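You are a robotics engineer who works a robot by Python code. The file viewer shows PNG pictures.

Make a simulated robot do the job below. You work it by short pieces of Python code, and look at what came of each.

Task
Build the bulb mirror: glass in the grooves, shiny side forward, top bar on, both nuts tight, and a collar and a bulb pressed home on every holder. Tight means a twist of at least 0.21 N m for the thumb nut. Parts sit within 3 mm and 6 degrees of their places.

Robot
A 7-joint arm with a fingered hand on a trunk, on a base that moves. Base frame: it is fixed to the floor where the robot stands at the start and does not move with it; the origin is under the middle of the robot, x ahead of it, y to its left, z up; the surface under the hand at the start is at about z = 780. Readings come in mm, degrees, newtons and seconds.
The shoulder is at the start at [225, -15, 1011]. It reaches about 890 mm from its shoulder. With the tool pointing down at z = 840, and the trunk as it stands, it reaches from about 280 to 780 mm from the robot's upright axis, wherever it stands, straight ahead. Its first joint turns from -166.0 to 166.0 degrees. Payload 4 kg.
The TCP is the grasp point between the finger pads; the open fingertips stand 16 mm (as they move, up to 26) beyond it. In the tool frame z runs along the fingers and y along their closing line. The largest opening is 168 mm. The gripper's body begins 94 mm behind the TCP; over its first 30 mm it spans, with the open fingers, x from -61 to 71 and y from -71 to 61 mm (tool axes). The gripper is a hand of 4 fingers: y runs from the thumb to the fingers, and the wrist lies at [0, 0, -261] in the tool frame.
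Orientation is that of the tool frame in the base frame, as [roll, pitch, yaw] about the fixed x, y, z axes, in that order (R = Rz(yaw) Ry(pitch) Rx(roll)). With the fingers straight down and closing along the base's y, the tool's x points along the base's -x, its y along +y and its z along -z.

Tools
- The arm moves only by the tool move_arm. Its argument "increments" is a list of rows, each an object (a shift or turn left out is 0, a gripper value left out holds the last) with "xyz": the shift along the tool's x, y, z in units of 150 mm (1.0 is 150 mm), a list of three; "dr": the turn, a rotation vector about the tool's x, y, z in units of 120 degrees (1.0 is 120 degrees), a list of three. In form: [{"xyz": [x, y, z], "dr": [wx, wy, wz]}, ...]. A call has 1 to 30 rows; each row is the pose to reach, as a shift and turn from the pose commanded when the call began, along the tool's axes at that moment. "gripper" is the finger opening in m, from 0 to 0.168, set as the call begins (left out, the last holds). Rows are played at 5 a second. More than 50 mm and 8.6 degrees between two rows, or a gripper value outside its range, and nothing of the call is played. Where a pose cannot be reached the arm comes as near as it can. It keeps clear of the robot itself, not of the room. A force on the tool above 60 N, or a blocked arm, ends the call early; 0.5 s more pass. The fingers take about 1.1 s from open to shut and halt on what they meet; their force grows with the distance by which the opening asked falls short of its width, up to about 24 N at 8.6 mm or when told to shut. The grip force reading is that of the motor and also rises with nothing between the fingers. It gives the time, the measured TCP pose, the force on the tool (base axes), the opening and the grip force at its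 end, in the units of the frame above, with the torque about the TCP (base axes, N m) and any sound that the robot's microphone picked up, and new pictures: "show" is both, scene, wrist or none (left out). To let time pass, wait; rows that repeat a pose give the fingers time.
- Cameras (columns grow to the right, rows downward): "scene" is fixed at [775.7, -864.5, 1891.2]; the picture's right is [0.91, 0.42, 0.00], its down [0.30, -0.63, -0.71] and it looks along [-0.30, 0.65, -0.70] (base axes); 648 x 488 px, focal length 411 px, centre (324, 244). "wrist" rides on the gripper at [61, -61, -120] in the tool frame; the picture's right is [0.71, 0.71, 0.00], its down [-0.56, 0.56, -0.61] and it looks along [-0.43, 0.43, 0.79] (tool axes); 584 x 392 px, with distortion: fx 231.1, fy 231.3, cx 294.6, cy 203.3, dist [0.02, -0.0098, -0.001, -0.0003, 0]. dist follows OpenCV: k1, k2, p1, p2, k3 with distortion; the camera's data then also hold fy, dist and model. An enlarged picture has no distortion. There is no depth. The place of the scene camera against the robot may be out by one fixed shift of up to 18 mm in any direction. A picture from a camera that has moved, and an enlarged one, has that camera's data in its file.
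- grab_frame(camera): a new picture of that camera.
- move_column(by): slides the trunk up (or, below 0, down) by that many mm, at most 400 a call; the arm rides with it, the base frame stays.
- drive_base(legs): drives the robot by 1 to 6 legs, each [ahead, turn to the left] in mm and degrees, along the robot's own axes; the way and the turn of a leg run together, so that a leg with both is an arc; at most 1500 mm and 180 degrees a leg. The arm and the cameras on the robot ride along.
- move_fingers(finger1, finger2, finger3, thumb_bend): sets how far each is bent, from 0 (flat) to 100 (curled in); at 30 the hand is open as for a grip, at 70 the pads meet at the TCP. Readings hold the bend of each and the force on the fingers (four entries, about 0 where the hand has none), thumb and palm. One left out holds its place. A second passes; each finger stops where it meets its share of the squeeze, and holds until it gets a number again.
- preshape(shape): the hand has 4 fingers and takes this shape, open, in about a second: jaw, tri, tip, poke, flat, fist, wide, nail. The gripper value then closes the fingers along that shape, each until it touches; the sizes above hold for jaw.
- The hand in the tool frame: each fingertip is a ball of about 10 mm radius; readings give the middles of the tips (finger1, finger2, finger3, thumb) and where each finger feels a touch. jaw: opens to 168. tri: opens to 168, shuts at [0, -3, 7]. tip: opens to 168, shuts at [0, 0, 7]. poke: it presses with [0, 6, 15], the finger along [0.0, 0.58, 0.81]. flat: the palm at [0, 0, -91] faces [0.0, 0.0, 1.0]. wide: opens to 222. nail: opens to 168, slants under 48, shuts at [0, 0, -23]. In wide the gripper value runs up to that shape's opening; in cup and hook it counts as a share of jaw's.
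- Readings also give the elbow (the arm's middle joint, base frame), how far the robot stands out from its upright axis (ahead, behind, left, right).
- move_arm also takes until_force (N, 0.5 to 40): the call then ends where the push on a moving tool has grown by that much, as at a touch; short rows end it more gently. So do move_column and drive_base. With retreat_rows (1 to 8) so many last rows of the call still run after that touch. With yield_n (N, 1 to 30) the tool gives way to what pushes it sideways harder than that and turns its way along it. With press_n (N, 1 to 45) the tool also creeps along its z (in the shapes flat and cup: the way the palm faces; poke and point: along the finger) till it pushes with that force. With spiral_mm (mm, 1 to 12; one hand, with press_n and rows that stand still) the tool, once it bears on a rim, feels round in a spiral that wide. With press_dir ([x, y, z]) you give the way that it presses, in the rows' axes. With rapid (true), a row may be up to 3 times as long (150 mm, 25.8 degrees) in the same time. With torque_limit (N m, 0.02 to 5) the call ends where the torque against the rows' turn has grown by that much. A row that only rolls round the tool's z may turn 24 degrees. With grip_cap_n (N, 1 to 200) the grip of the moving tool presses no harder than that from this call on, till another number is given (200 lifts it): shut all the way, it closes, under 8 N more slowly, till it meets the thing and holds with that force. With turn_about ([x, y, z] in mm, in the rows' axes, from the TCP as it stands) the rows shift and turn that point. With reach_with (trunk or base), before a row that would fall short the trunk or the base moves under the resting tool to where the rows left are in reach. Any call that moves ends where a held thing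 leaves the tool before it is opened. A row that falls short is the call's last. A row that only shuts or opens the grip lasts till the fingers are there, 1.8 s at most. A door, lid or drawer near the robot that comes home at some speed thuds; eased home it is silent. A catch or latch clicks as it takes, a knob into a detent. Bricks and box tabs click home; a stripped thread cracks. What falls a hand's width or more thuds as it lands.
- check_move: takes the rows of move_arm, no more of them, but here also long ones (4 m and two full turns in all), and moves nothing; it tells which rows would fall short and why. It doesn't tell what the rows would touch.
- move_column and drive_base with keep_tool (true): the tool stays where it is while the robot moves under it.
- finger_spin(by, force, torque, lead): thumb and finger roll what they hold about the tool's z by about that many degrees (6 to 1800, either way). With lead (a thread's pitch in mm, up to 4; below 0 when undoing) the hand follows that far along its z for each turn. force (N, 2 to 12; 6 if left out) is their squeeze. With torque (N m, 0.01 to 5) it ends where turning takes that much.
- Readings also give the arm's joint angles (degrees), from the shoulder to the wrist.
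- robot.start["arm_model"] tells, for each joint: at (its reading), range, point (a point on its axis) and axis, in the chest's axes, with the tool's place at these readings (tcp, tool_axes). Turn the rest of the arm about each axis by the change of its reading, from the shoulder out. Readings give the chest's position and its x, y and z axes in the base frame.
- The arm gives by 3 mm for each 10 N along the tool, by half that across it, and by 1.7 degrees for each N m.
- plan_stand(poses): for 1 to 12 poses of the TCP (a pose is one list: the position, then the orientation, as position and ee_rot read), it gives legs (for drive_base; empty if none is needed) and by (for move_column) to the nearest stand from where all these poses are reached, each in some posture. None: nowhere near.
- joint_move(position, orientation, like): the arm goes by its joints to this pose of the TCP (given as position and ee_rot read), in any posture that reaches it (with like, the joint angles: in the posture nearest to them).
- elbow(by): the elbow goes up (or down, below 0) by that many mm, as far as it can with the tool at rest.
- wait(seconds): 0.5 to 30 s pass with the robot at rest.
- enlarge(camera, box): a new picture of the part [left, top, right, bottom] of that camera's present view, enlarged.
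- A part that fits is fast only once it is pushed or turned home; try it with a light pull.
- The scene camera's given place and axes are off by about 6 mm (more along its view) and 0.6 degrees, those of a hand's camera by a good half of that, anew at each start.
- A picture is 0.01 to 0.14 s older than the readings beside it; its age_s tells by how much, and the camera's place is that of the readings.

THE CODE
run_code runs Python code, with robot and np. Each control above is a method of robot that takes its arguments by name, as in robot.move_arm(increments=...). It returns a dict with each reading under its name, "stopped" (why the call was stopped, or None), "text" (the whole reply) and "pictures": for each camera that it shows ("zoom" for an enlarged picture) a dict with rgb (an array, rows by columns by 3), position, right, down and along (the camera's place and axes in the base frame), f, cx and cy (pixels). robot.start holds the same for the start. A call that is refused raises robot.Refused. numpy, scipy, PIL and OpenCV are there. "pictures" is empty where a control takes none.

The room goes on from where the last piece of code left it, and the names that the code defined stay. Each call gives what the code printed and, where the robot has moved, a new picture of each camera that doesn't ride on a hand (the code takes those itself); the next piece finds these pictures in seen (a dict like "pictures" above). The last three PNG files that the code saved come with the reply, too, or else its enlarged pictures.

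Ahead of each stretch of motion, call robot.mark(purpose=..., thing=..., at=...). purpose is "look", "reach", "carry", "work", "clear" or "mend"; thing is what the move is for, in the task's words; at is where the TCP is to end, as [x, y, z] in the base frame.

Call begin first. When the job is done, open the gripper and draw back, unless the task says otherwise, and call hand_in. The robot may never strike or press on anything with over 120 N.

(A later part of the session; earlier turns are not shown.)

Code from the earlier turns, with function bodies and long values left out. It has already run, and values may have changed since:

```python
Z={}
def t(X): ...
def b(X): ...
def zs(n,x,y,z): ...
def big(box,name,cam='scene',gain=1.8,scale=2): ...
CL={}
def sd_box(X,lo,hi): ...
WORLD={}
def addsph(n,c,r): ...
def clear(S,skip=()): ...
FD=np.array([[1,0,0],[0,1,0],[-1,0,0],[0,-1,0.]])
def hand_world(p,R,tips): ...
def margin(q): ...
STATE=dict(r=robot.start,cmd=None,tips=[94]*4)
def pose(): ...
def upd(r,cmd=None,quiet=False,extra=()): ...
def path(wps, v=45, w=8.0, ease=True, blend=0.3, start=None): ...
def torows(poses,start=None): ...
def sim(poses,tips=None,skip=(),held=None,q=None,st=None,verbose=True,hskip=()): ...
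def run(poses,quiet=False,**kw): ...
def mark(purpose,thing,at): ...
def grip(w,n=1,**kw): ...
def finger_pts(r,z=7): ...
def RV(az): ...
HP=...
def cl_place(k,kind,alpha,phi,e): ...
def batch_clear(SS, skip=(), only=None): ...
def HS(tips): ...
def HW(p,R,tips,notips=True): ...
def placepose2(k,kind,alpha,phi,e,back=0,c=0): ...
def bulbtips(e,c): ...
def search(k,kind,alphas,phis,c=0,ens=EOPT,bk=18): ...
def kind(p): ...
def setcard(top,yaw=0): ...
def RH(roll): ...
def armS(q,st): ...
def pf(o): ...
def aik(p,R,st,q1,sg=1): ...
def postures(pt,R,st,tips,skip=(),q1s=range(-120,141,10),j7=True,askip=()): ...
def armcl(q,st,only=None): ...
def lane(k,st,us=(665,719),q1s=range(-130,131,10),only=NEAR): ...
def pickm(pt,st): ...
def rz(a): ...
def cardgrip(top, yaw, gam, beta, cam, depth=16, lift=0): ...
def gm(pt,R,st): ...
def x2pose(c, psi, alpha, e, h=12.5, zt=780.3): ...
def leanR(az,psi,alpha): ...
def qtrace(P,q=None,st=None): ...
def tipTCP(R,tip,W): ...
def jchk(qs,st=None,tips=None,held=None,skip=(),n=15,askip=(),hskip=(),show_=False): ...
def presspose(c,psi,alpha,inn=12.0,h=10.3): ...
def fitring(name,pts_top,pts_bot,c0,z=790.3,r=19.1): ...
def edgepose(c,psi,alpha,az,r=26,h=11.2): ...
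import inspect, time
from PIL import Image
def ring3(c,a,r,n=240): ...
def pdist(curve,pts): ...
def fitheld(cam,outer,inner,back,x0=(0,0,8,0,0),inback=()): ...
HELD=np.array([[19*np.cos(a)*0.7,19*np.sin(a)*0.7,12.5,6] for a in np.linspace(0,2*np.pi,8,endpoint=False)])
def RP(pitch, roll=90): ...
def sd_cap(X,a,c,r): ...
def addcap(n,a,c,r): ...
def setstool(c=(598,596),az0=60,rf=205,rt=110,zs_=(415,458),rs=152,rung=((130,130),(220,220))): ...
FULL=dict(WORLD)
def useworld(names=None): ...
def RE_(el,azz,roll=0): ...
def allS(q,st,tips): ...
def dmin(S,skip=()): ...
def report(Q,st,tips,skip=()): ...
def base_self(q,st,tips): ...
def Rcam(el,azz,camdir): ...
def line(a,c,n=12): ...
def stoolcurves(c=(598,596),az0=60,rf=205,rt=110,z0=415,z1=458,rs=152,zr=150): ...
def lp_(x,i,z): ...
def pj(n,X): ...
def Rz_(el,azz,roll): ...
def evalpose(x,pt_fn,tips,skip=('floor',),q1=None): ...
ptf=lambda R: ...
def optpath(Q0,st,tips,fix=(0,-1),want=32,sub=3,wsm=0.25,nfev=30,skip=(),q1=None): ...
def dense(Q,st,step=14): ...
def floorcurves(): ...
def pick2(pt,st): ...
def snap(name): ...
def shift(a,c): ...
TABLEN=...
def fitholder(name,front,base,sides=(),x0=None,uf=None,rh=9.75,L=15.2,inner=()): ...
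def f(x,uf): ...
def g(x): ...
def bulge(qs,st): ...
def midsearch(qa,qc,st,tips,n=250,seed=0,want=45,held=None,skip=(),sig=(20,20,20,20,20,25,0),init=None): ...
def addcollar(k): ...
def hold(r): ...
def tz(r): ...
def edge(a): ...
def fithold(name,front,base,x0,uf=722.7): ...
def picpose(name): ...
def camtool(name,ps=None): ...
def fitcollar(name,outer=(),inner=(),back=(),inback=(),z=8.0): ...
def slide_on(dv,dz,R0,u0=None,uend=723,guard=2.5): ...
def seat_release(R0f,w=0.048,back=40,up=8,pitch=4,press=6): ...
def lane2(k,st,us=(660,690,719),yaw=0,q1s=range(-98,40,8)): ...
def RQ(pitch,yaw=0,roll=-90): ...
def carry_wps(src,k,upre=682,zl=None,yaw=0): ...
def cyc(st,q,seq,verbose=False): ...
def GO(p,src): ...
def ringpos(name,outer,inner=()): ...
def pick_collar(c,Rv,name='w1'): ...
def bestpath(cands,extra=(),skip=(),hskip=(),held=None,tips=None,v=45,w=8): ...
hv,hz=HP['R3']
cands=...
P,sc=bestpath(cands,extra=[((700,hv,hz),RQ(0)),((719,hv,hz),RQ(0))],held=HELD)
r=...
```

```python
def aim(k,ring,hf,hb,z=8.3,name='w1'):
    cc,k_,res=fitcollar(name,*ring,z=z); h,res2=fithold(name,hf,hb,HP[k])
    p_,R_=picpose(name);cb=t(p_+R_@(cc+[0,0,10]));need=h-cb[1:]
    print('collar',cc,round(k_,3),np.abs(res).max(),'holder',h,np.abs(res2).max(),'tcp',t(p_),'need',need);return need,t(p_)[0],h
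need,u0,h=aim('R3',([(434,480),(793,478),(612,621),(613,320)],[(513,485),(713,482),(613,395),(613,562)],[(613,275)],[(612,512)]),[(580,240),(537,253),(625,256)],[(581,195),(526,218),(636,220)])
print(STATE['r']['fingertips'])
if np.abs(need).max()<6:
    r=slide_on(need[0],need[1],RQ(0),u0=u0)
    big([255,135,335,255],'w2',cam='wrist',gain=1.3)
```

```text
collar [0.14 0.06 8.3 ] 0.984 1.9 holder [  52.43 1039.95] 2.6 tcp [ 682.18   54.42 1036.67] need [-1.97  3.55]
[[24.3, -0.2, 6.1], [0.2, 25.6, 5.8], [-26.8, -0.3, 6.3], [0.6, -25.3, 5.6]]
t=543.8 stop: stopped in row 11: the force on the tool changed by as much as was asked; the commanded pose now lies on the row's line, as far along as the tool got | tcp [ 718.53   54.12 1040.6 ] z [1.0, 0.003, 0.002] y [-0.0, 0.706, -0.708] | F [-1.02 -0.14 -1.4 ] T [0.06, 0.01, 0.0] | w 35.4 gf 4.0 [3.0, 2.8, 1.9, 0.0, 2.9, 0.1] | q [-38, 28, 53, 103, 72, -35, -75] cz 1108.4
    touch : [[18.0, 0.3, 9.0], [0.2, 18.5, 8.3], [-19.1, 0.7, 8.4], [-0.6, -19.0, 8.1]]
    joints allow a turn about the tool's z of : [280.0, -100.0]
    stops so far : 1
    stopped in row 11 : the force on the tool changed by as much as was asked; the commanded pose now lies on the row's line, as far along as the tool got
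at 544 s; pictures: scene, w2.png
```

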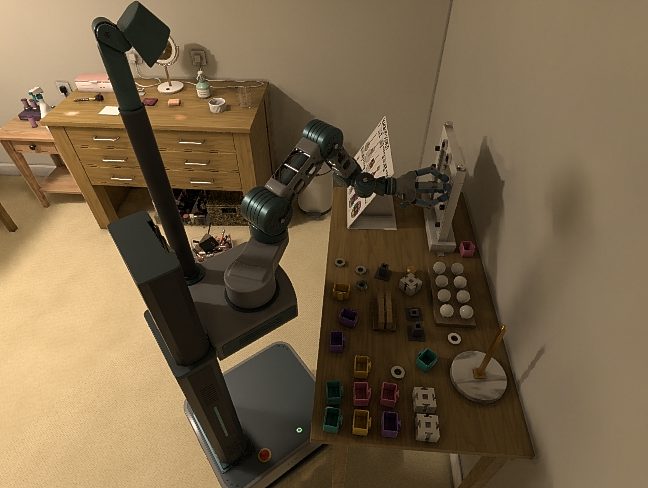

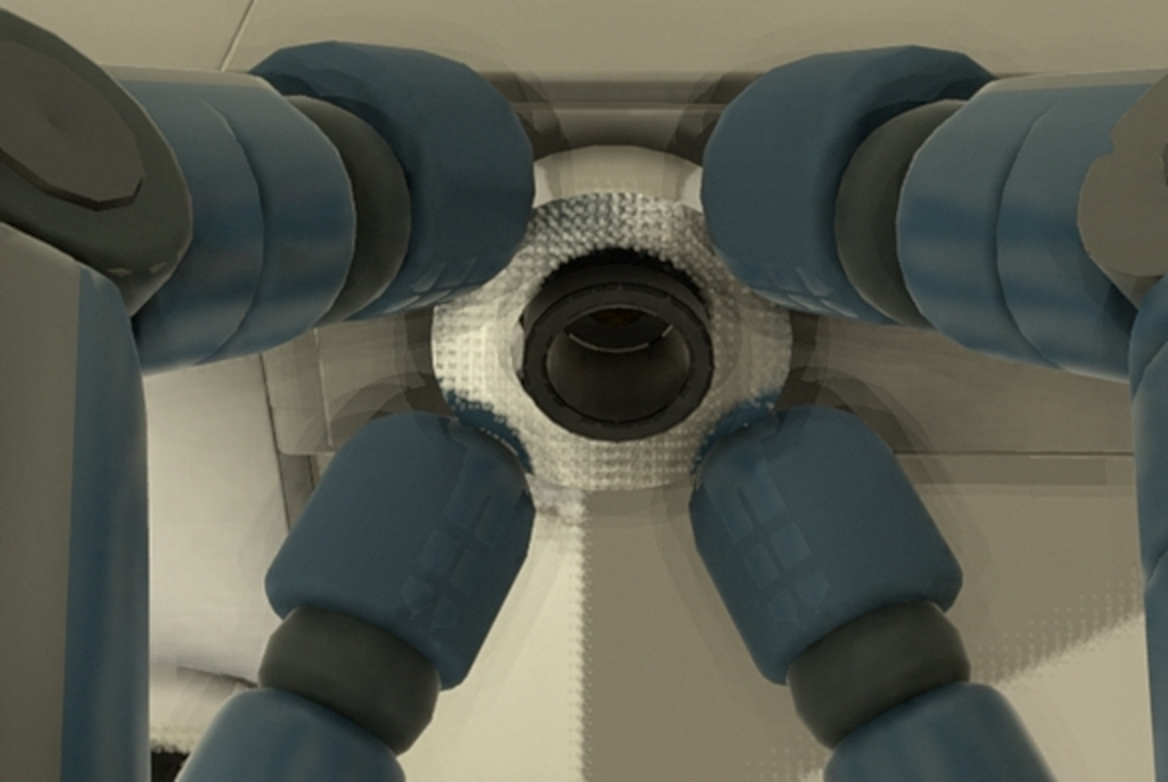

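```python
def drop(k):
    WORLD.pop(k,None);FULL.pop(k,None)
    if k in TABLEN: TABLEN.remove(k)
def seat(press=6):
    mark('work','collar',t(pose()[0]))
    return upd(robot.move_arm(increments=[dict(xyz=[0,0,0])]*2,press_n=press))
def leave_rows(R0,back=34):
    p0=t(pose()[0]);return [(b(p0+[du,0,0]),R0) for du in (-1,-2.5,-10,-back)]
for k in ('c4','c5'):
    print(k,clear(hand_world(b(np.r_[CL[k][:2],797.5]),RQ(90),[33]*4),skip=('table',k))[:3])
r=seat(); addcollar('R3')
L0=leave_rows(RQ(0))
P=path([((660,30,1048),RQ(12)),((625,-150,1010),RQ(55)),((575,-440,900),RQ(88)),((566,-483,838),RQ(90))],v=45,w=8,start=L0[-1])
s=sim(P,tips=[33]*4,q=qtrace(L0)[0][-1],skip=('c4',))
if s['hand'][0]>8 and s['err']<0.002:
    mark('clear','collar',t(L0[-1][0])); r=run(L0,gripper=0.048,quiet=True); STATE['tips']=[33]*4
    mark('reach','collar',(566,-483,798)); r=run(P)
    big([220,90,380,250],'w1',cam='wrist',gain=1.6); big([415,135,470,210],'s1',gain=1.5)
```

```text
c4 [(-0.5, 'k2', 4), (2.6, 't3', 24), (6.2, 'hub1', 34)]
c5 [(3.3, 'b13', 23), (5.5, 'marble', 35), (9.8, 'tray', 25)]
t=544.5 stop: None | tcp [ 718.98   54.16 1040.6 ] z [1.0, 0.001, 0.002] y [0.001, 0.703, -0.711] | F [-4.1 -1.4 -1.2] T [-0.01, 0.0, -0.06] | w 35.5 gf 3.3 [4.4, 2.7, 2.1, 0.0, 3.4, 0.0] | q [-38, 28, 53, 103, 72, -35, -75] cz 1107.4
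    mean force : [-2.41, -2.16, -0.9]
    touch : [[20.1, -0.3, 9.2], [-0.2, 17.9, 7.5], [-19.1, -0.1, 7.9], [-0.1, -18.8, 7.3]]
    joints allow a turn about the tool's z of : [280.0, -100.0]
    stops so far : 1
sim rows 18 err 0.0002 margin 5 arm (60.5, 'card', 23, 0) hand (15.5, 'k2', 6, 17) held  q [36, 35, 23, 129, 0, 28, -166]
t=550.0 stop: None | tcp [ 563.23 -481.75  839.1 ] z [0.0, -0.002, -1.0] y [-0.708, 0.706, -0.002] | F [-0.06  0.13 -0.4 ] T [-0.02, 0.01, -0.02] | w 49.9 gf 0.1 [0.1, 0.0, 0.1, 0.1, 0.1, 0.1] | q [36, 34, 22, 130, 0, 27, -165] cz 1107.5
    joints allow a turn about the tool's z of : [340.0, -10.0]
    stops so far : 1
at 550 s; pictures: scene, w1.png, s1.png
```

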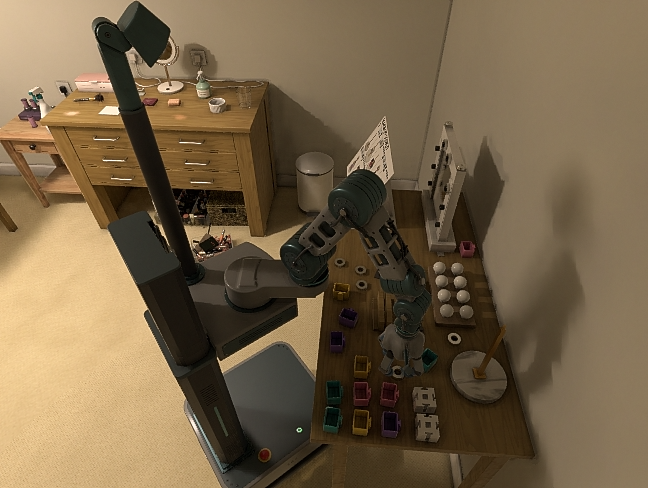

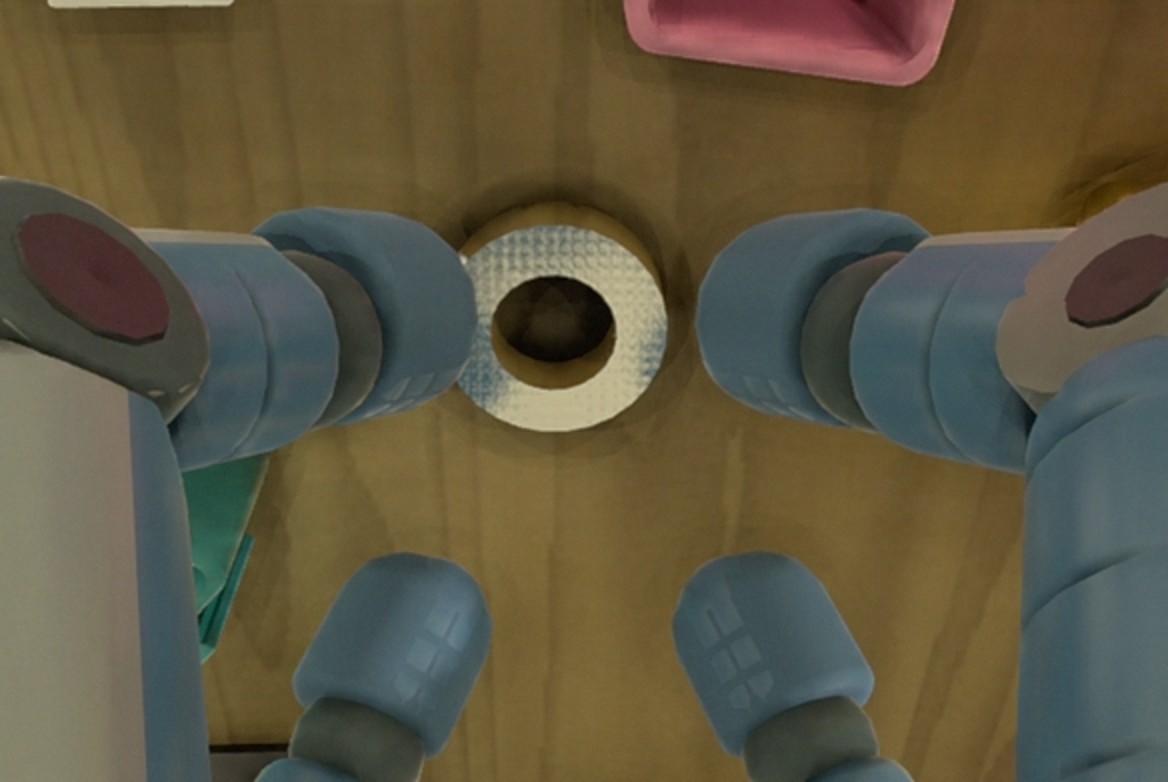

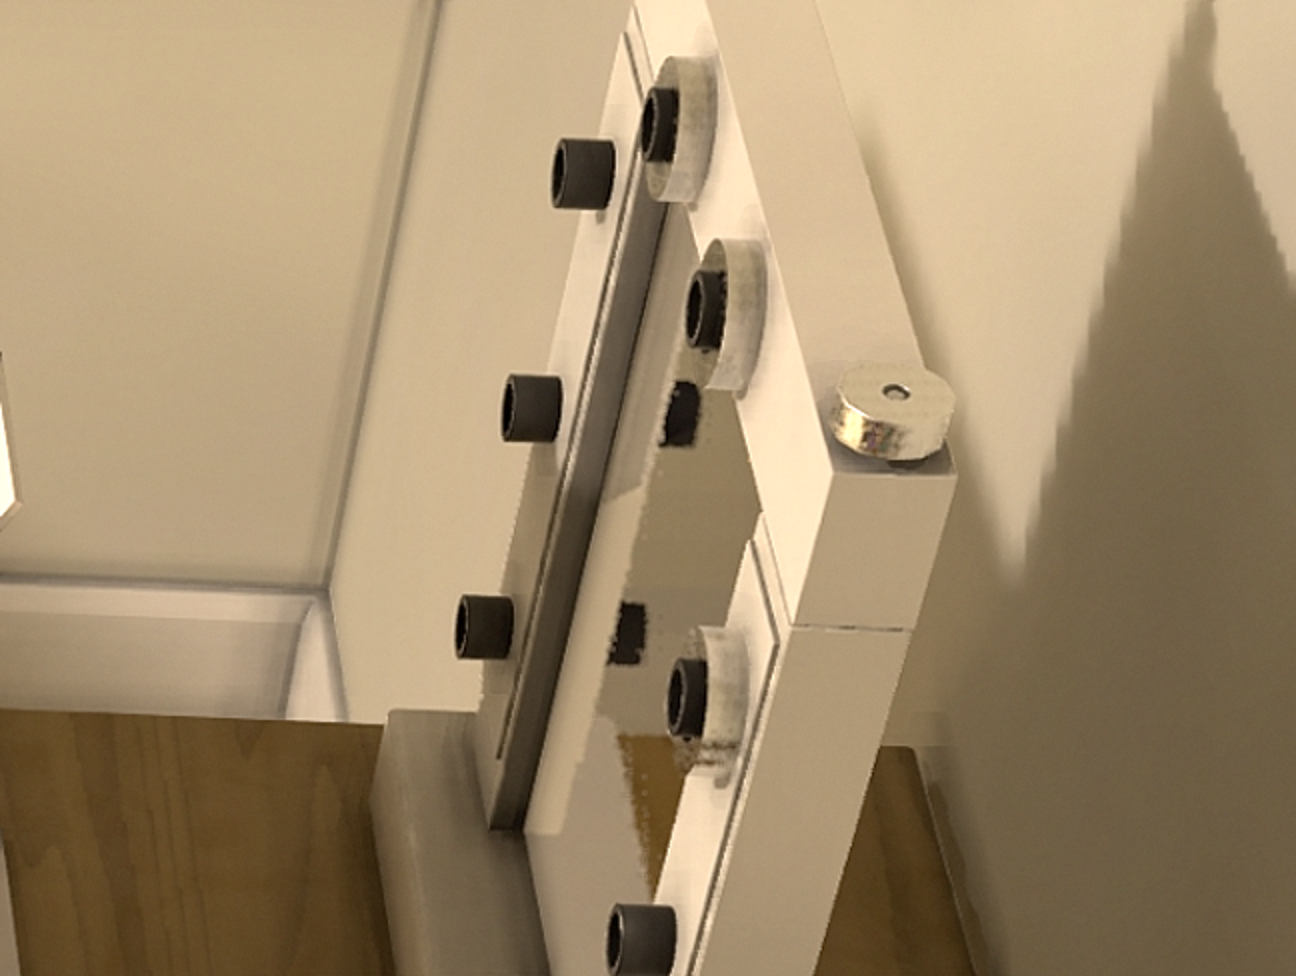

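```python
c,res=ringpos('w1',[(667,330),(555,225),(557,432)],[(492,330),(616,330),(553,276),(554,389)]);print(c,res)
print([ (z,zs('w1',640,50,z)[:2],zs('w1',915,85,z)[:2]) for z in (820,828)])
print(CL['k2'],CL['t3'],CL['y3'],CL['hub1'])
X=np.array([[*CL['k2'][:2],z] for z in (830,840,850)],float);print(WORLD['k2'](X), WORLD['k2'](np.array([[CL['k2'][0]+50,CL['k2'][1],800.]])))
for az in range(-150,-60,10):
    print(az,clear(hand_world(b(np.r_[c,797.5]),RV(az),[33]*4),skip=('table','c4'))[:3])
```

```text
[ 565.87 -485.95] [-0.1 -0.1 -0.1 -0.5 -0.3 -0.4 -0.5]
[(820, array([ 555.28, -537.86]), array([ 522.1 , -533.88])), (828, array([ 555.8 , -539.82]), array([ 524.48, -536.06]))]
[ 535.68 -556.24  820.  ] [ 649.22 -447.78  820.  ] [ 459.82 -633.32  820.  ] [ 627.37 -565.53  820.  ]
[ 7. 17. 27.] [22.68]
-150 [(-10.7, 'k2', 34), (12.9, 'y2c', 3), (14.4, 'y2', 3)]
-140 [(-10.7, 'k2', 34), (8.2, 't3', 24), (11.5, 'y2c', 3)]
-130 [(-3.4, 'k2', 34), (0.8, 't3', 24), (11.5, 'y2c', 3)]
-120 [(-4.2, 't3', 24), (4.4, 'k2', 35), (8.9, 'hub1', 34)]
-110 [(-5.9, 't3', 24), (3.4, 'hub1', 34), (10.2, 'k2', 4)]
-100 [(-3.9, 't3', 24), (0.8, 'hub1', 34), (2.0, 'k2', 4)]
-90 [(-5.2, 'k2', 4), (1.3, 't3', 24), (1.6, 'hub1', 34)]
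-80 [(-10.7, 'k2', 4), (5.7, 'hub1', 34), (8.8, 't3', 24)]
-70 [(-10.7, 'k2', 4), (12.2, 'hub1', 34), (17.4, 'y2', 13)]
at 550 s; pictures: none, as the robot has not moved
```

```python
big([120,0,470,330],'w2',cam='wrist',gain=1.6)
print(Z['s2']['rgb'].shape)
for n,pts in dict(k2=[(655,597),(711,598),(703,655),(648,652)],t3=[(822,475),(856,503),(822,535),(781,507)],hub1=[(769,613),(845,616),(851,680),(772,677)],y2=[(556,500),(607,501),(603,557),(553,555)]).items():
    print(n,[np.round(zs('s2',*p,820)[:2]).tolist() for p in pts])
print('c4',zs('s2',712,558,790.3))
```

```text
(976, 1296, 3)
k2 [[517.0, -535.0], [559.0, -533.0], [551.0, -577.0], [511.0, -578.0]]
t3 [[653.0, -422.0], [677.0, -445.0], [648.0, -475.0], [618.0, -453.0]]
hub1 [[601.0, -542.0], [657.0, -540.0], [656.0, -589.0], [599.0, -590.0]]
y2 [[442.0, -458.0], [482.0, -457.0], [478.0, -505.0], [440.0, -506.0]]
c4 [ 566.09 -483.67  790.3 ]
at 550 s; pictures: w2.png
```

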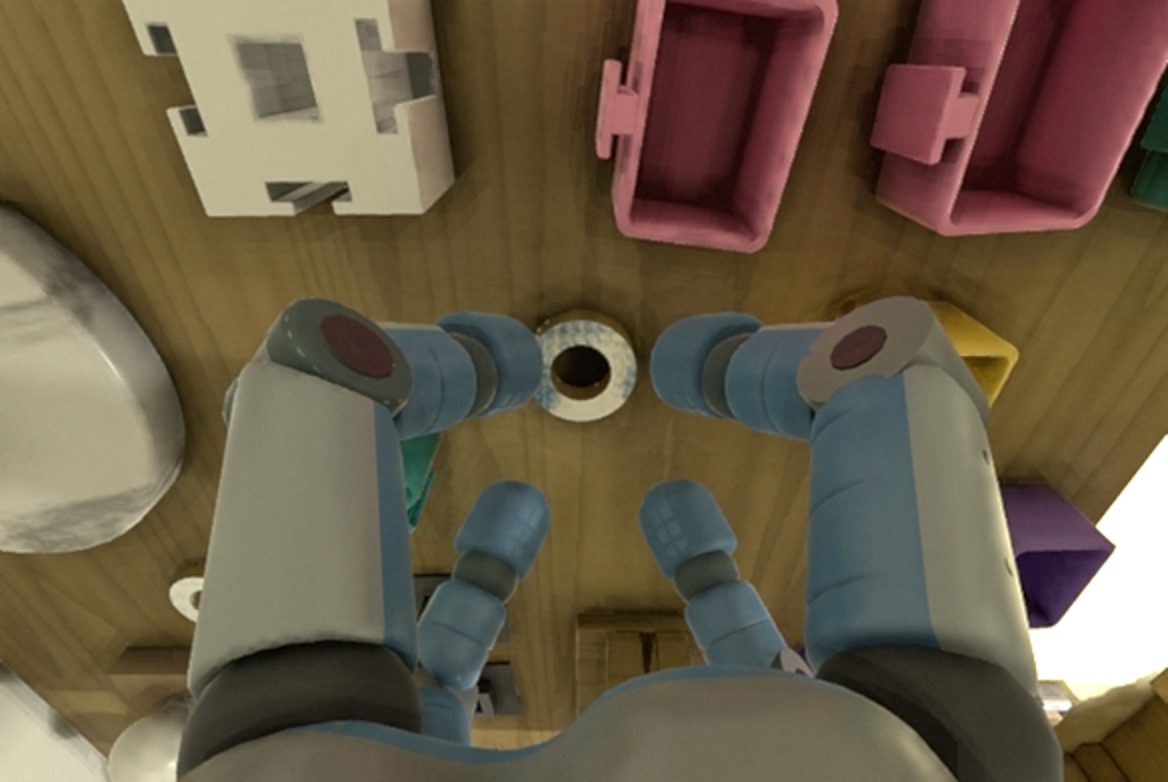

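```python
print([np.round(zs('w2',*p,820)[:2]).tolist() for p in [(612,235),(765,255),(208,216),(422,213)]])
def addobox(n,pts,z1):
    P_=np.array(pts,float);c_=P_.mean(0);e1=(P_[1]-P_[0]+P_[2]-P_[3])/2;e2=(P_[3]-P_[0]+P_[2]-P_[1])/2;h1,h2=np.linalg.norm(e1)/2,np.linalg.norm(e2)/2;e1/=2*h1;e2=np.array([-e1[1],e1[0]])
    def f(X,c_=c_,e1=e1,e2=e2):
        d=X[:,:2]-c_;return sd_box(np.c_[d@e1,d@e2,X[:,2]],(-h1,-h2,780),(h1,h2,z1))
    WORLD[n]=FULL[n]=f
addobox('k2',[(519,-535),(557,-536),(553,-579),(513,-578)],821)
addobox('t3',[(653,-422),(677,-445),(648,-475),(618,-453)],821)
addobox('hub1',[(603,-542),(657,-540),(656,-590),(601,-591)],821)
addobox('y2',[(442,-458),(488,-457),(484,-505),(440,-506)],821); drop('y2c')
for rr in (33,31):
  for az in range(-125,-75,5):
    print(rr,az,clear(hand_world(b(np.r_[c,797.5]),RV(az),[rr]*4),skip=('table','c4'))[:3])
```

```text
[[558.0, -538.0], [520.0, -533.0], [654.0, -542.0], [603.0, -543.0]]
33 -125 [(7.5, 't3', 24), (8.9, 'k2', 34), (12.0, 'y2', 3)]
33 -120 [(4.6, 't3', 24), (10.9, 'hub1', 34), (12.7, 'y2', 3)]
33 -115 [(2.1, 't3', 24), (6.8, 'hub1', 34), (14.0, 'y2', 3)]
33 -110 [(-0.0, 't3', 24), (3.5, 'hub1', 34), (15.2, 'k2', 4)]
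33 -105 [(-1.0, 't3', 24), (1.5, 'hub1', 34), (11.0, 'k2', 4)]
33 -100 [(0.4, 't3', 24), (1.5, 'hub1', 34), (7.2, 'k2', 4)]
33 -95 [(3.5, 'k2', 4), (3.6, 'hub1', 34), (3.6, 't3', 24)]
33 -90 [(0.2, 'k2', 4), (6.6, 'hub1', 34), (7.7, 't3', 24)]
33 -85 [(-2.8, 'k2', 4), (10.0, 'hub1', 34), (12.1, 't3', 24)]
33 -80 [(-5.4, 'k2', 4), (13.6, 'hub1', 34), (16.7, 't3', 24)]
31 -125 [(8.6, 'k2', 34), (8.6, 't3', 24), (12.4, 'y2', 3)]
31 -120 [(5.8, 't3', 24), (11.5, 'hub1', 34), (13.0, 'k2', 34)]
31 -115 [(3.4, 't3', 24), (7.7, 'hub1', 34), (14.4, 'y2', 3)]
31 -110 [(1.3, 't3', 24), (4.7, 'hub1', 34), (15.8, 'k2', 4)]
31 -105 [(0.4, 't3', 24), (2.9, 'hub1', 34), (11.8, 'k2', 4)]
31 -100 [(1.6, 't3', 24), (2.9, 'hub1', 34), (8.0, 'k2', 4)]
31 -95 [(4.5, 'k2', 4), (4.5, 't3', 24), (4.7, 'hub1', 34)]
31 -90 [(1.2, 'k2', 4), (7.7, 'hub1', 34), (8.3, 't3', 24)]
31 -85 [(-1.8, 'k2', 4), (11.0, 'hub1', 34), (12.5, 't3', 24)]
31 -80 [(-4.4, 'k2', 4), (13.9, 'hub1', 33), (16.9, 't3', 24)]
at 550 s; pictures: none, as the robot has not moved
```

```python
def pick_collar(c,Rv,name='w1',zmid=806):
    pp=t(picpose(name)[0]);p0=t(pose()[0]);tx=c-pp[:2]+p0[:2]
    mark('reach','collar',np.r_[tx,798])
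    r=run(path([(np.r_[tx,824],Rv),(np.r_[tx,zmid],Rv)],v=12,w=8.3))
    p1=t(pose()[0])
    r=run([(b(np.r_[p1[:2],p1[2]-dz]),Rv) for dz in (4,7,10,13)],until_force=2.0)
    if t(pose()[0])[2]>801: print('stopped high');return r,False
    r=upd(robot.move_arm(increments=[dict(xyz=[0,0,0])],press_n=4),quiet=True)
    r=grip(0.0,n=5,grip_cap_n=3,press_n=4.5); STATE['tips']=[26]*4
    return r,hold(r)>1.2 and r['width']>32
Rv=RV(-126)
r,ok=pick_collar(c,Rv)
if ok:
    mark('carry','collar',(719,*HP['R2']))
    r=run(path([(t(pose()[0])+[0,0,16],Rv)],v=8)); a0=snap('h0'); print('tz',tz(r),edge(a0)); drop('c4')
    Image.fromarray(np.clip(a0*1.6,0,255).astype(np.uint8)).save('a.png')
```

```text
t=551.8 stop: None | tcp [ 568.85 -483.85  805.5 ] z [-0.002, 0.001, -1.0] y [-0.15, 0.989, 0.002] | F [ 0.07  0.19 -0.4 ] T [-0.01, -0.01, 0.03] | w 49.9 gf 0.1 [0.0, 0.1, 0.1, 0.0, 0.1, 0.0] | q [33, 39, 31, 126, 0, 23, -130] cz 1108.3
    joints allow a turn about the tool's z of : [310.0, -50.0]
    stops so far : 1
t=553.1 stop: stopped in row 4: the force on the tool changed by as much as was asked; the commanded pose now lies on the row's line, as far along as the tool got | tcp [ 569.13 -483.96  798.1 ] z [-0.002, 0.001, -1.0] y [-0.158, 0.987, 0.002] | F [ 0.37 -0.15  1.1 ] T [0.01, -0.01, -0.01] | w 48.8 gf 0.1 [0.1, 0.1, 0.0, 0.0, 0.0, 0.0] | q [33, 39, 32, 126, 0, 22, -131] cz 1108.3
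    joints allow a turn about the tool's z of : [310.0, -50.0]
    stops so far : 1
    stopped in row 4 : the force on the tool changed by as much as was asked; the commanded pose now lies on the row's line, as far along as the tool got
t=556.2 stop: None | tcp [ 568.97 -485.19  798.  ] z [-0.002, 0.001, -1.0] y [-0.158, 0.987, 0.002] | F [-0.71  0.92  4.  ] T [0.0, 0.0, -0.03] | w 35.1 gf 3.3 [4.0, 2.5, 3.8, 0.0, 2.2, 0.0] | q [33, 39, 32, 126, 0, 22, -131] cz 1108.3
    mean force : [-0.15, 0.25, 4.09]
    touch : [[18.6, 0.0, 8.1], [0.8, 19.1, 7.8], [-19.4, 0.8, 8.0], [-0.9, -18.5, 8.4]]
    joints allow a turn about the tool's z of : [310.0, -50.0]
    stops so far : 1
    fingertips [[26.1, -0.2, 7.0], [-0.6, 27.0, 6.5], [-25.7, 0.4, 6.7], [0.0, -25.6, 6.0]]
t=557.3 stop: None | tcp [ 568.4  -483.89  812.7 ] z [-0.002, 0.001, -1.0] y [-0.158, 0.987, 0.002] | F [-0.24 -0.34 -0.2 ] T [0.01, 0.01, 0.04] | w 34.8 gf 2.9 [3.1, 1.8, 3.0, 0.0, 1.5, 0.0] | q [33, 39, 29, 127, 0, 24, -131] cz 1108.3
    touch : [[19.2, -1.3, 8.8], [1.4, 18.8, 9.4], [-19.3, 1.0, 9.3], [-0.7, -19.2, 8.8]]
    joints allow a turn about the tool's z of : [310.0, -50.0]
    stops so far : 1
tz 9.08 [96.6, 196.4, 232.0]
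at 557 s; pictures: scene, a.png
```

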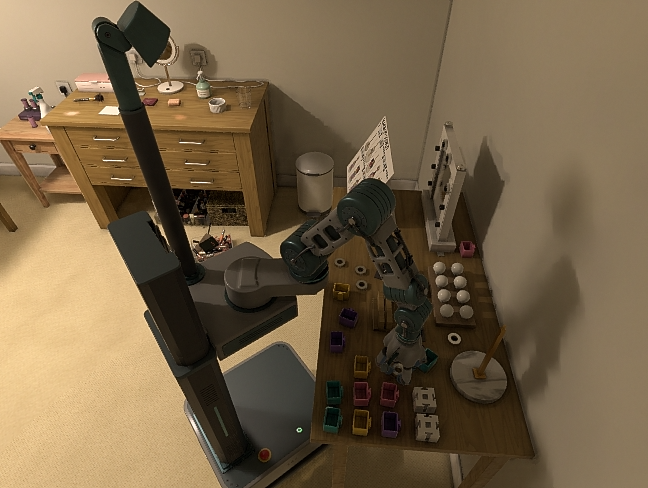

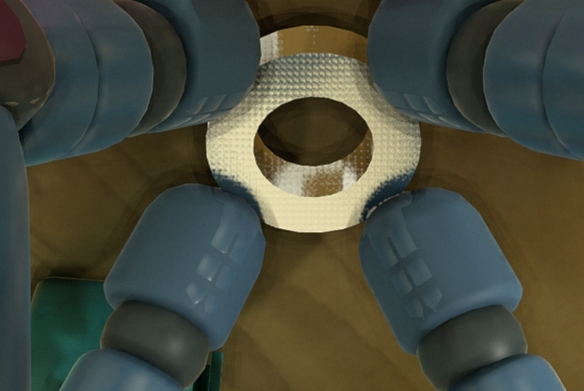

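```python
p1=t(pose()[0]); mark('mend','collar',np.r_[p1[:2],797])
r=run(path([(np.r_[p1[:2],799.5],Rv)],v=8),quiet=True)
r=upd(robot.move_arm(increments=[dict(xyz=[0,0,0])]*3,press_n=10),extra=('fingertips',)); print(edge(snap('h1')))
mark('carry','collar',(719,*HP['R2']))
r=run(path([(t(pose()[0])+[0,0,18],Rv)],v=8)); a0=snap('h0'); print('tz',tz(r),edge(a0))
```

```text
t=559.2 stop: None | tcp [ 569.45 -484.52  798.6 ] z [0.009, 0.001, -1.0] y [-0.158, 0.987, 0.0] | F [ 0.24 -0.2   9.5 ] T [0.03, 0.02, 0.0] | w 35.2 gf 3.0 [5.7, 3.1, 4.3, 0.0, 2.7, 0.0] | q [33, 39, 32, 127, 0, 21, -131] cz 1108.5
    mean force : [-0.17, 0.04, 5.98]
    touch : [[19.3, -0.4, 8.9], [1.0, 18.9, 8.4], [-19.3, 0.8, 8.3], [-0.4, -18.6, 8.0]]
    joints allow a turn about the tool's z of : [310.0, -50.0]
    stops so far : 1
    fingertips [[26.1, -0.2, 7.0], [-0.6, 27.0, 6.5], [-25.7, 0.4, 6.7], [0.0, -25.6, 6.0]]
[101.4, 200.3, 235.8]
t=560.4 stop: None | tcp [ 567.79 -483.54  810.8 ] z [-0.002, -0.007, -1.0] y [-0.158, 0.987, -0.007] | F [-0.19  0.61 -0.9 ] T [-0.02, -0.0, 0.0] | w 34.9 gf 3.7 [3.1, 1.9, 3.1, 0.0, 1.6, 0.1] | q [33, 38, 29, 127, 0, 24, -131] cz 1108.0
    touch : [[18.9, -0.9, 9.3], [0.7, 19.4, 8.8], [-19.3, 0.8, 9.8], [-1.0, -18.3, 9.5]]
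    joints allow a turn about the tool's z of : [310.0, -50.0]
    stops so far : 1
tz 9.35 [96.9, 196.7, 232.2]
at 560 s; pictures: scene, 631_zoom.png, 633_zoom.png
```

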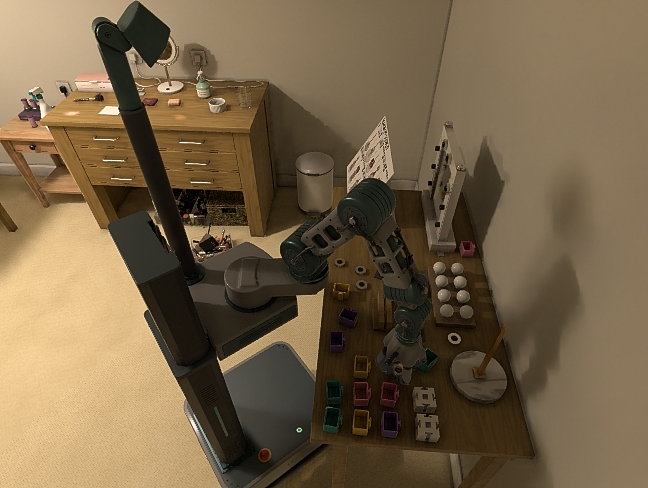

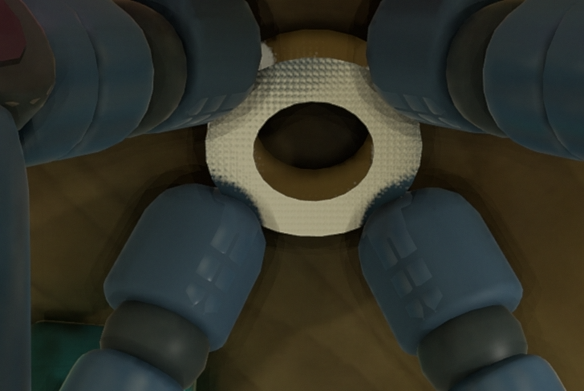

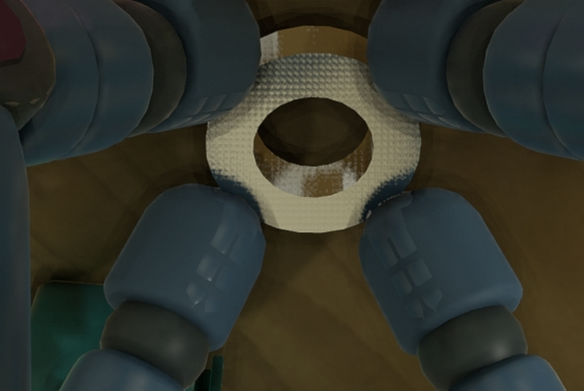

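```python
hv,hz=HP['R2']
W1=[((570,-475,862),Rv),((605,-250,890),RQ(86,0,-108)),((615,-60,915),RQ(68))]
W2=[((650,30,hz+5),RQ(22)),((668,50,hz+3),RQ(5)),((682,hv,hz),RQ(0))]
P=path(W1+W2+[((719,hv,hz),RQ(0))],v=45,w=8); s=sim(P,held=HELD,hskip=('postR','hR2')); Q,e=qtrace(P); print(np.round(Q[::3]).astype(int))
```

```text
sim rows 22 err 0.0002 margin 2 arm (22.6, 'card', 20, 21) hand (15.0, 'glass', 17, 21) held (13.3, 'glass', 3, 21) q [-34, 21, 69, 95, 79, -36, -64]
[[  33   38   29  127    0   24 -131]
 [  27   37   17  130    0   32 -127]
 [  14   32   14  130    0   33 -119]
 [   0   25   12  129    4   27 -112]
 [ -13   19   14  128   15   15 -107]
 [ -25   18   22  130   35   -9  -93]
 [ -37   21   45  120   63  -27  -71]
 [ -35   22   69   97   80  -35  -61]]
at 560 s; pictures: none, as the robot has not moved
```

```python
cands=[[((568,-478,862),Rv),(w1,RQ(p1,0,-112)),(w2,RQ(p2,y2)),((660,42,hz+6),RQ(10)),((682,hv,hz),RQ(0))] for w1,p1 in [((540,-330,890),88),((510,-300,890),88),((570,-330,900),70)] for w2,p2,y2 in [((500,-100,900),80,0),((520,-40,920),70,0),((560,-80,930),50,0),((470,-150,890),88,0)]]
P,sc=bestpath(cands,extra=[((700,hv,hz),RQ(0)),((719,hv,hz),RQ(0))],held=HELD)
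Q,e=qtrace(P); print(np.round(Q[::3]).astype(int))
```

```text
1.2 19 (0, 8, (20.7, 'k2', 36, 0), (29.3, 'card', 23, 18), [-47, 40, 70, 88, 71, -39, -73])
1.2 19 (0, 9, (21.0, 'k2', 36, 0), (29.3, 'card', 23, 18), [-48, 41, 70, 88, 71, -39, -74])
1.2 19 (0, 11, (20.7, 'k2', 36, 0), (29.3, 'card', 23, 18), [-51, 46, 70, 86, 68, -40, -77])
[[  33   38   29  127    0   24 -131]
 [  28   39   14  133    0   32 -130]
 [  13   37    1  145    0   29 -124]
 [ -20   52    0  147    5    9 -120]
 [ -39   45   12  142   24  -13 -103]
 [ -51   44   39  124   51  -30  -82]
 [ -53   43   66   97   73  -37  -69]]
at 560 s; pictures: none, as the robot has not moved
```

```python
W1=[((568,-478,862),Rv),((545,-320,890),RQ(86,0,-112)),((540,-70,915),RQ(68))]
W2=[((660,42,hz+6),RQ(10)),((682,hv,hz+1),RQ(0))]
P=path(W1+W2,v=45,w=8); s=sim(P,held=HELD)
print(robot.check_move(increments=torows(P+[(b(np.array([719,hv,hz])),RQ(0))]))['text'][:120])
r=run(path(W1,v=42,w=8)); a1=snap('h1'); e1=edge(a1); print('tz',tz(r),e1)
if abs(e1[0]-96.9)<2 and hold(r)>1:
    r=run(path(W2,v=42,w=8)); a1=snap('h1'); print('tz',tz(r),edge(a1))
    big([255,115,335,235],'w1',cam='wrist',gain=1.5)
```

```text
sim rows 21 err 0.0002 margin 1 arm (29.4, 'card', 23, 20) hand (20.9, 'k2', 36, 0) held (21.9, 'hR2', 1, 20) q [-41, 27, 69, 100, 82, -35, -59]
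every row is in reach
fingertips at the last pose, as now bent (base frame): [[666.0, 299.0, 943.0], [651.0, 334.0, 942.
t=563.5 stop: None | tcp [541.95 -71.93 919.  ] z [0.376, 0.008, -0.927] y [-0.653, 0.712, -0.259] | F [ 0.35  0.08 -0.2 ] T [0.01, -0.02, -0.04] | w 35.0 gf 2.7 [2.5, 1.7, 2.8, 0.0, 1.5, 0.0] | q [-31, 44, 7, 135, 10, 18, -112] cz 1108.0
    touch : [[19.3, -1.2, 8.8], [0.5, 19.1, 9.0], [-18.8, 0.9, 8.9], [-1.4, -18.4, 9.1]]
    joints allow a turn about the tool's z of : [290.0, -60.0]
    stops so far : 1
tz 8.95 [96.7, 196.2, 231.8]
t=565.4 stop: stopped in row 8: the held thing left the tool; the commanded pose is now the measured one | tcp [626.15  11.41 948.2 ] z [0.884, 0.002, -0.467] y [-0.331, 0.708, -0.624] | F [ 0.7   1.23 -1.  ] T [-0.02, 0.01, -0.02] | w 21.8 gf 0.0 [0.0, 0.0, 0.0, 0.0, 0.0, 0.0] | q [-49, 43, 34, 124, 44, -24, -88] cz 1107.9
    joints allow a turn about the tool's z of : [280.0, -100.0]
    heard : thud
    stops so far : 1
    stopped in row 8 : the held thing left the tool; the commanded pose is now the measured one
tz None [89.9, 203.8, 239.8]
at 566 s; pictures: scene, w1.png
```

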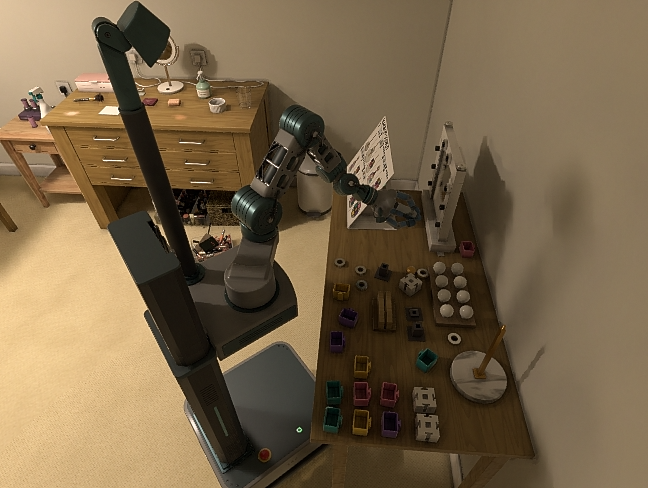

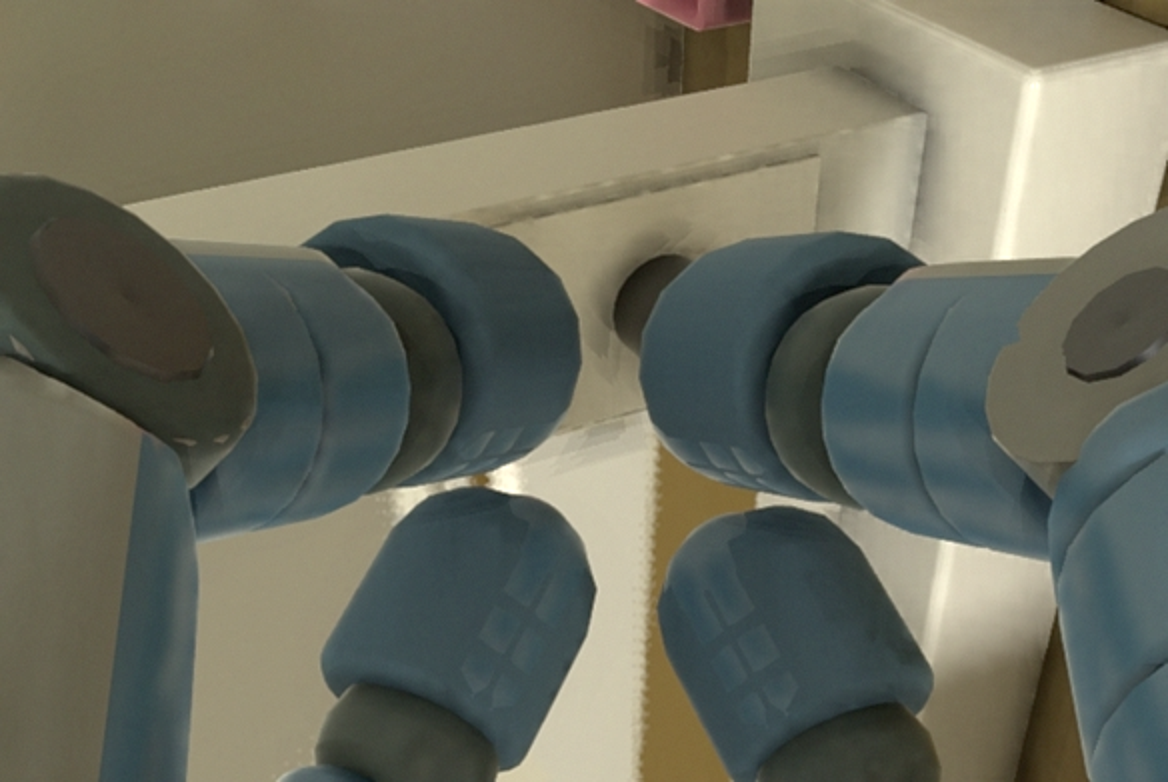

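```python
Z['s2old']=Z['s2']
big([380,245,460,305],'s1',gain=1.6)
print(CL['ball'],CL['hub3'])
```

```text
[637.94 -95.61 788.  ] [ 621.89 -168.47  820.  ]
at 566 s; pictures: s1.png
```

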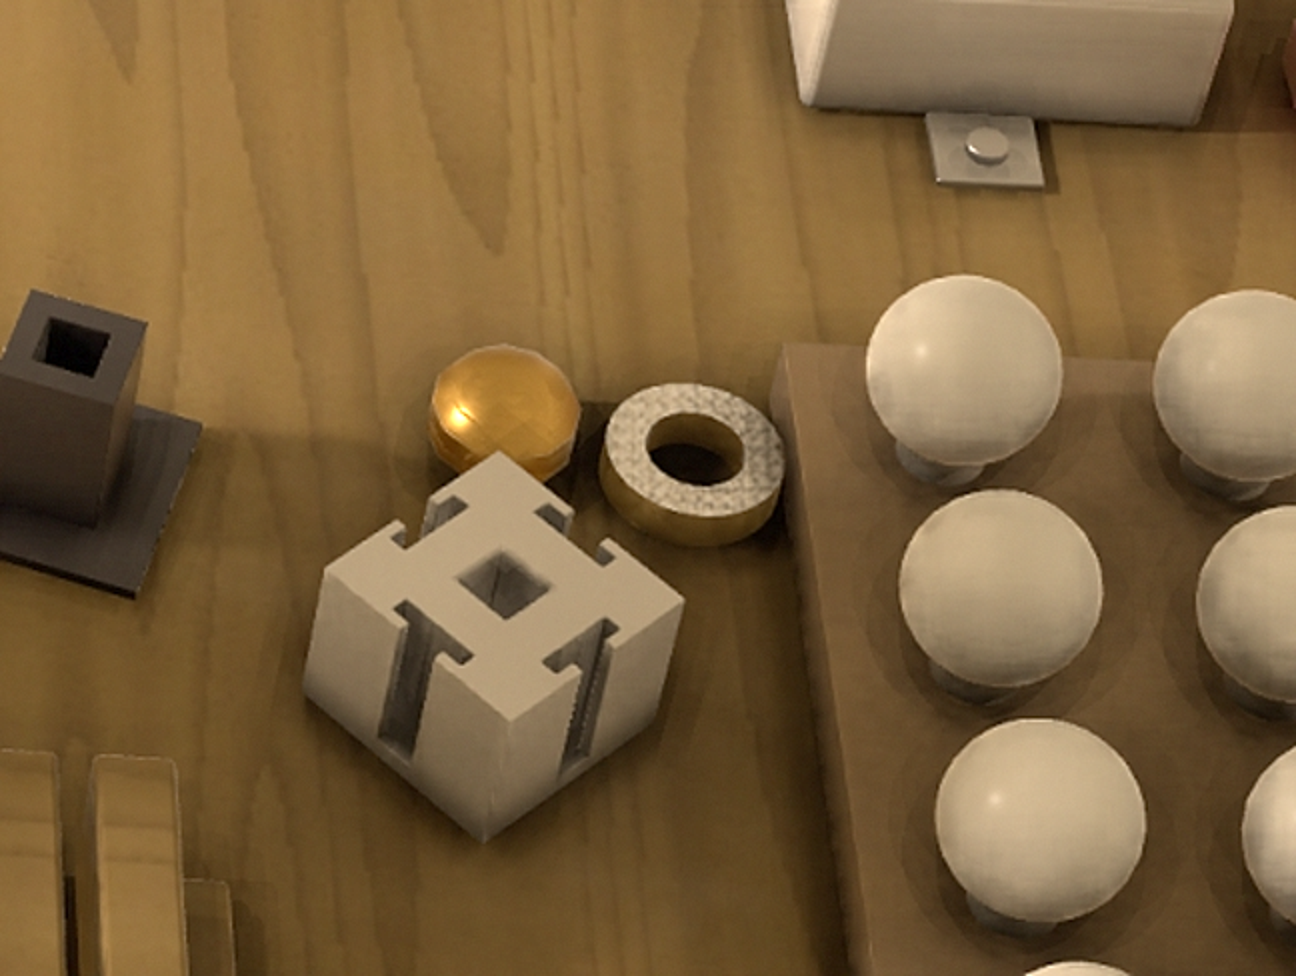

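```python
c4,res=ringpos('s1',[(606,452),(784,457),(692,383),(697,517)],[(646,447),(743,450)]);print('c4',c4,res)
print('ball',zs('s1',505,410,795),'hub',[np.round(zs('s1',*p,820)[:2]).tolist() for p in [(499,451),(685,599),(512,721),(325,571)]],'tray',zs('s1',783,344,797),zs('s1',870,970,797),'b00',zs('s1',964,372,822.5))
print('old ball',zs('s2old',760,192,795),'old hub',[np.round(zs('s2old',*p,820)[:2]).tolist() for p in [(759,201),(800,238),(762,264),(718,232)]])
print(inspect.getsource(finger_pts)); print(FD)
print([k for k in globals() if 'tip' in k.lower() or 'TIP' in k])
```

```text
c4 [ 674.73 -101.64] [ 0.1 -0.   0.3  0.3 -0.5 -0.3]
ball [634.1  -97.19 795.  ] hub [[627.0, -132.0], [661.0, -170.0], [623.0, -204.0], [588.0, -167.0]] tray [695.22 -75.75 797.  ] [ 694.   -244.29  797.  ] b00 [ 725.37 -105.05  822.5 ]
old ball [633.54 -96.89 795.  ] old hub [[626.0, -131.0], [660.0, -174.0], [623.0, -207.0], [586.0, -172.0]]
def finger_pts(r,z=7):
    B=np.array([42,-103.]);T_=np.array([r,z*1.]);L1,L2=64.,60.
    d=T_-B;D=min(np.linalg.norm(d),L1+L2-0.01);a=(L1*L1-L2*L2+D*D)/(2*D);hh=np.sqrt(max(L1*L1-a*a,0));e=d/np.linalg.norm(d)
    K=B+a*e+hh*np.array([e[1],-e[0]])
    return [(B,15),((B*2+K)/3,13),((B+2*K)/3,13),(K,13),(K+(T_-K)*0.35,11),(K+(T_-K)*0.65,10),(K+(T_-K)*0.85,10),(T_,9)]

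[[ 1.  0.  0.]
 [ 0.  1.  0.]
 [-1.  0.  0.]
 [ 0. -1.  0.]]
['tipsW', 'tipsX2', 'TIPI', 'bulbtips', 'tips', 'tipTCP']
at 566 s; pictures: none, as the robot has not moved
```

```python
addobox('hub3',[(627,-131),(661,-171),(623,-205),(587,-168)],821); addsph('ball',(634,-97,793),16.5); FULL['ball']=WORLD['ball']
T10=[10]*4
for az in (-90,-100,-80):
    for pt in [(673,-100,808),(671,-98,808)]:
        print(az,pt,clear(hand_world(b(np.array(pt,float)),RV(az),T10),skip=('table',))[:4])
P=path([((640,-40,905),RQ(70)),((671,-98,850),RQ(90)),((671,-99,816),RQ(90))],v=35,w=8); s=sim(P,tips=T10)
P2=path([((671,-55,808),RQ(90)),((628,-8,808),RQ(90))],v=12,start=(b(np.array([671,-99,808.])),RQ(90))); sim(P2,tips=T10,q=s['q'],skip=('table',))
print(STATE['r']['fingertips'])
```

```text
-90 (673, -100, 808) [(3.7, 'b00', 34), (4.7, 'tray', 26), (6.2, 'ball', 16), (9.2, 'b01', 33)]
-90 (671, -98, 808) [(4.2, 'b00', 34), (5.1, 'ball', 16), (6.2, 'tray', 26), (11.5, 'b01', 33)]
-100 (673, -100, 808) [(3.2, 'b00', 24), (3.6, 'tray', 26), (5.9, 'ball', 6), (8.9, 'b01', 33)]
-100 (671, -98, 808) [(3.6, 'ball', 6), (4.9, 'tray', 26), (5.9, 'b00', 24), (11.2, 'b01', 33)]
-80 (673, -100, 808) [(-1.9, 'b00', 34), (3.6, 'tray', 36), (4.2, 'ball', 16), (12.2, 'b01', 33)]
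-80 (671, -98, 808) [(-1.3, 'b00', 34), (3.0, 'ball', 16), (4.9, 'tray', 36), (12.9, 'hub3', 4)]
sim rows 11 err 0.0001 margin 22 arm (87.6, 'postR', 20, 9) hand (7.4, 'b00', 34, 10) held  q [-8, 33, 46, 91, 0, 43, -119]
sim rows 11 err 0.0002 margin 53 arm (55.0, 'postR', 20, 4) hand (-1.6, 'b00', 33, 2) held  q [-16, 29, 48, 90, 0, 42, -108]
[[18.2, 0.2, 7.4], [0.5, 22.0, 6.9], [-17.7, -0.6, 7.4], [0.1, -21.3, 5.9]]
at 566 s; pictures: none, as the robot has not moved
```

```python
Rdr=leanR(-92,180,6)
P=path([((640,-40,905),RQ(70)),((671,-99,850),Rdr),((672,-100,818),Rdr)],v=35,w=8); s=sim(P,tips=T10)
P2=path([((672,-100,808),Rdr),((672,-55,808),Rdr),((628,-8,808),Rdr)],v=8,start=P[-1]); sim(P2,tips=T10,q=s['q'],skip=('table',))
mark('mend','collar',(672,-100,808))
r=run(P,gripper=0.002,grip_cap_n=10); STATE['tips']=T10; print(r['fingertips'])
big([220,90,380,250],'w1',cam='wrist',gain=1.6); big([390,235,450,295],'s1',gain=1.6)
```

```text
sim rows 11 err 0.0002 margin 22 arm (101.0, 'card', 23, 0) hand (10.2, 'b00', 35, 10) held  q [-11, 35, 43, 98, 2, 34, -118]
sim rows 17 err 0.0002 margin 49 arm (74.3, 'kR3', 20, 8) hand (2.1, 'b00', 34, 4) held  q [-19, 31, 45, 96, 3, 34, -107]
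t=568.7 stop: None | tcp [ 671.99 -102.52  821.4 ] z [0.108, 0.001, -0.994] y [-0.677, 0.732, -0.073] | F [-0.16 -0.69 -0.1 ] T [0.01, -0.0, -0.05] | w 0.2 gf 10.1 [0.0, 0.1, 0.0, 0.1, 0.0, 0.0] | q [-10, 34, 42, 99, 2, 33, -118] cz 1109.2
    joints allow a turn about the tool's z of : [290.0, -60.0]
    stops so far : 1
[[7.8, 0.5, 8.2], [-0.1, 9.9, 7.9], [-7.7, -0.6, 8.1], [-0.3, -11.3, 7.5]]
at 569 s; pictures: scene, w1.png, s1.png
```

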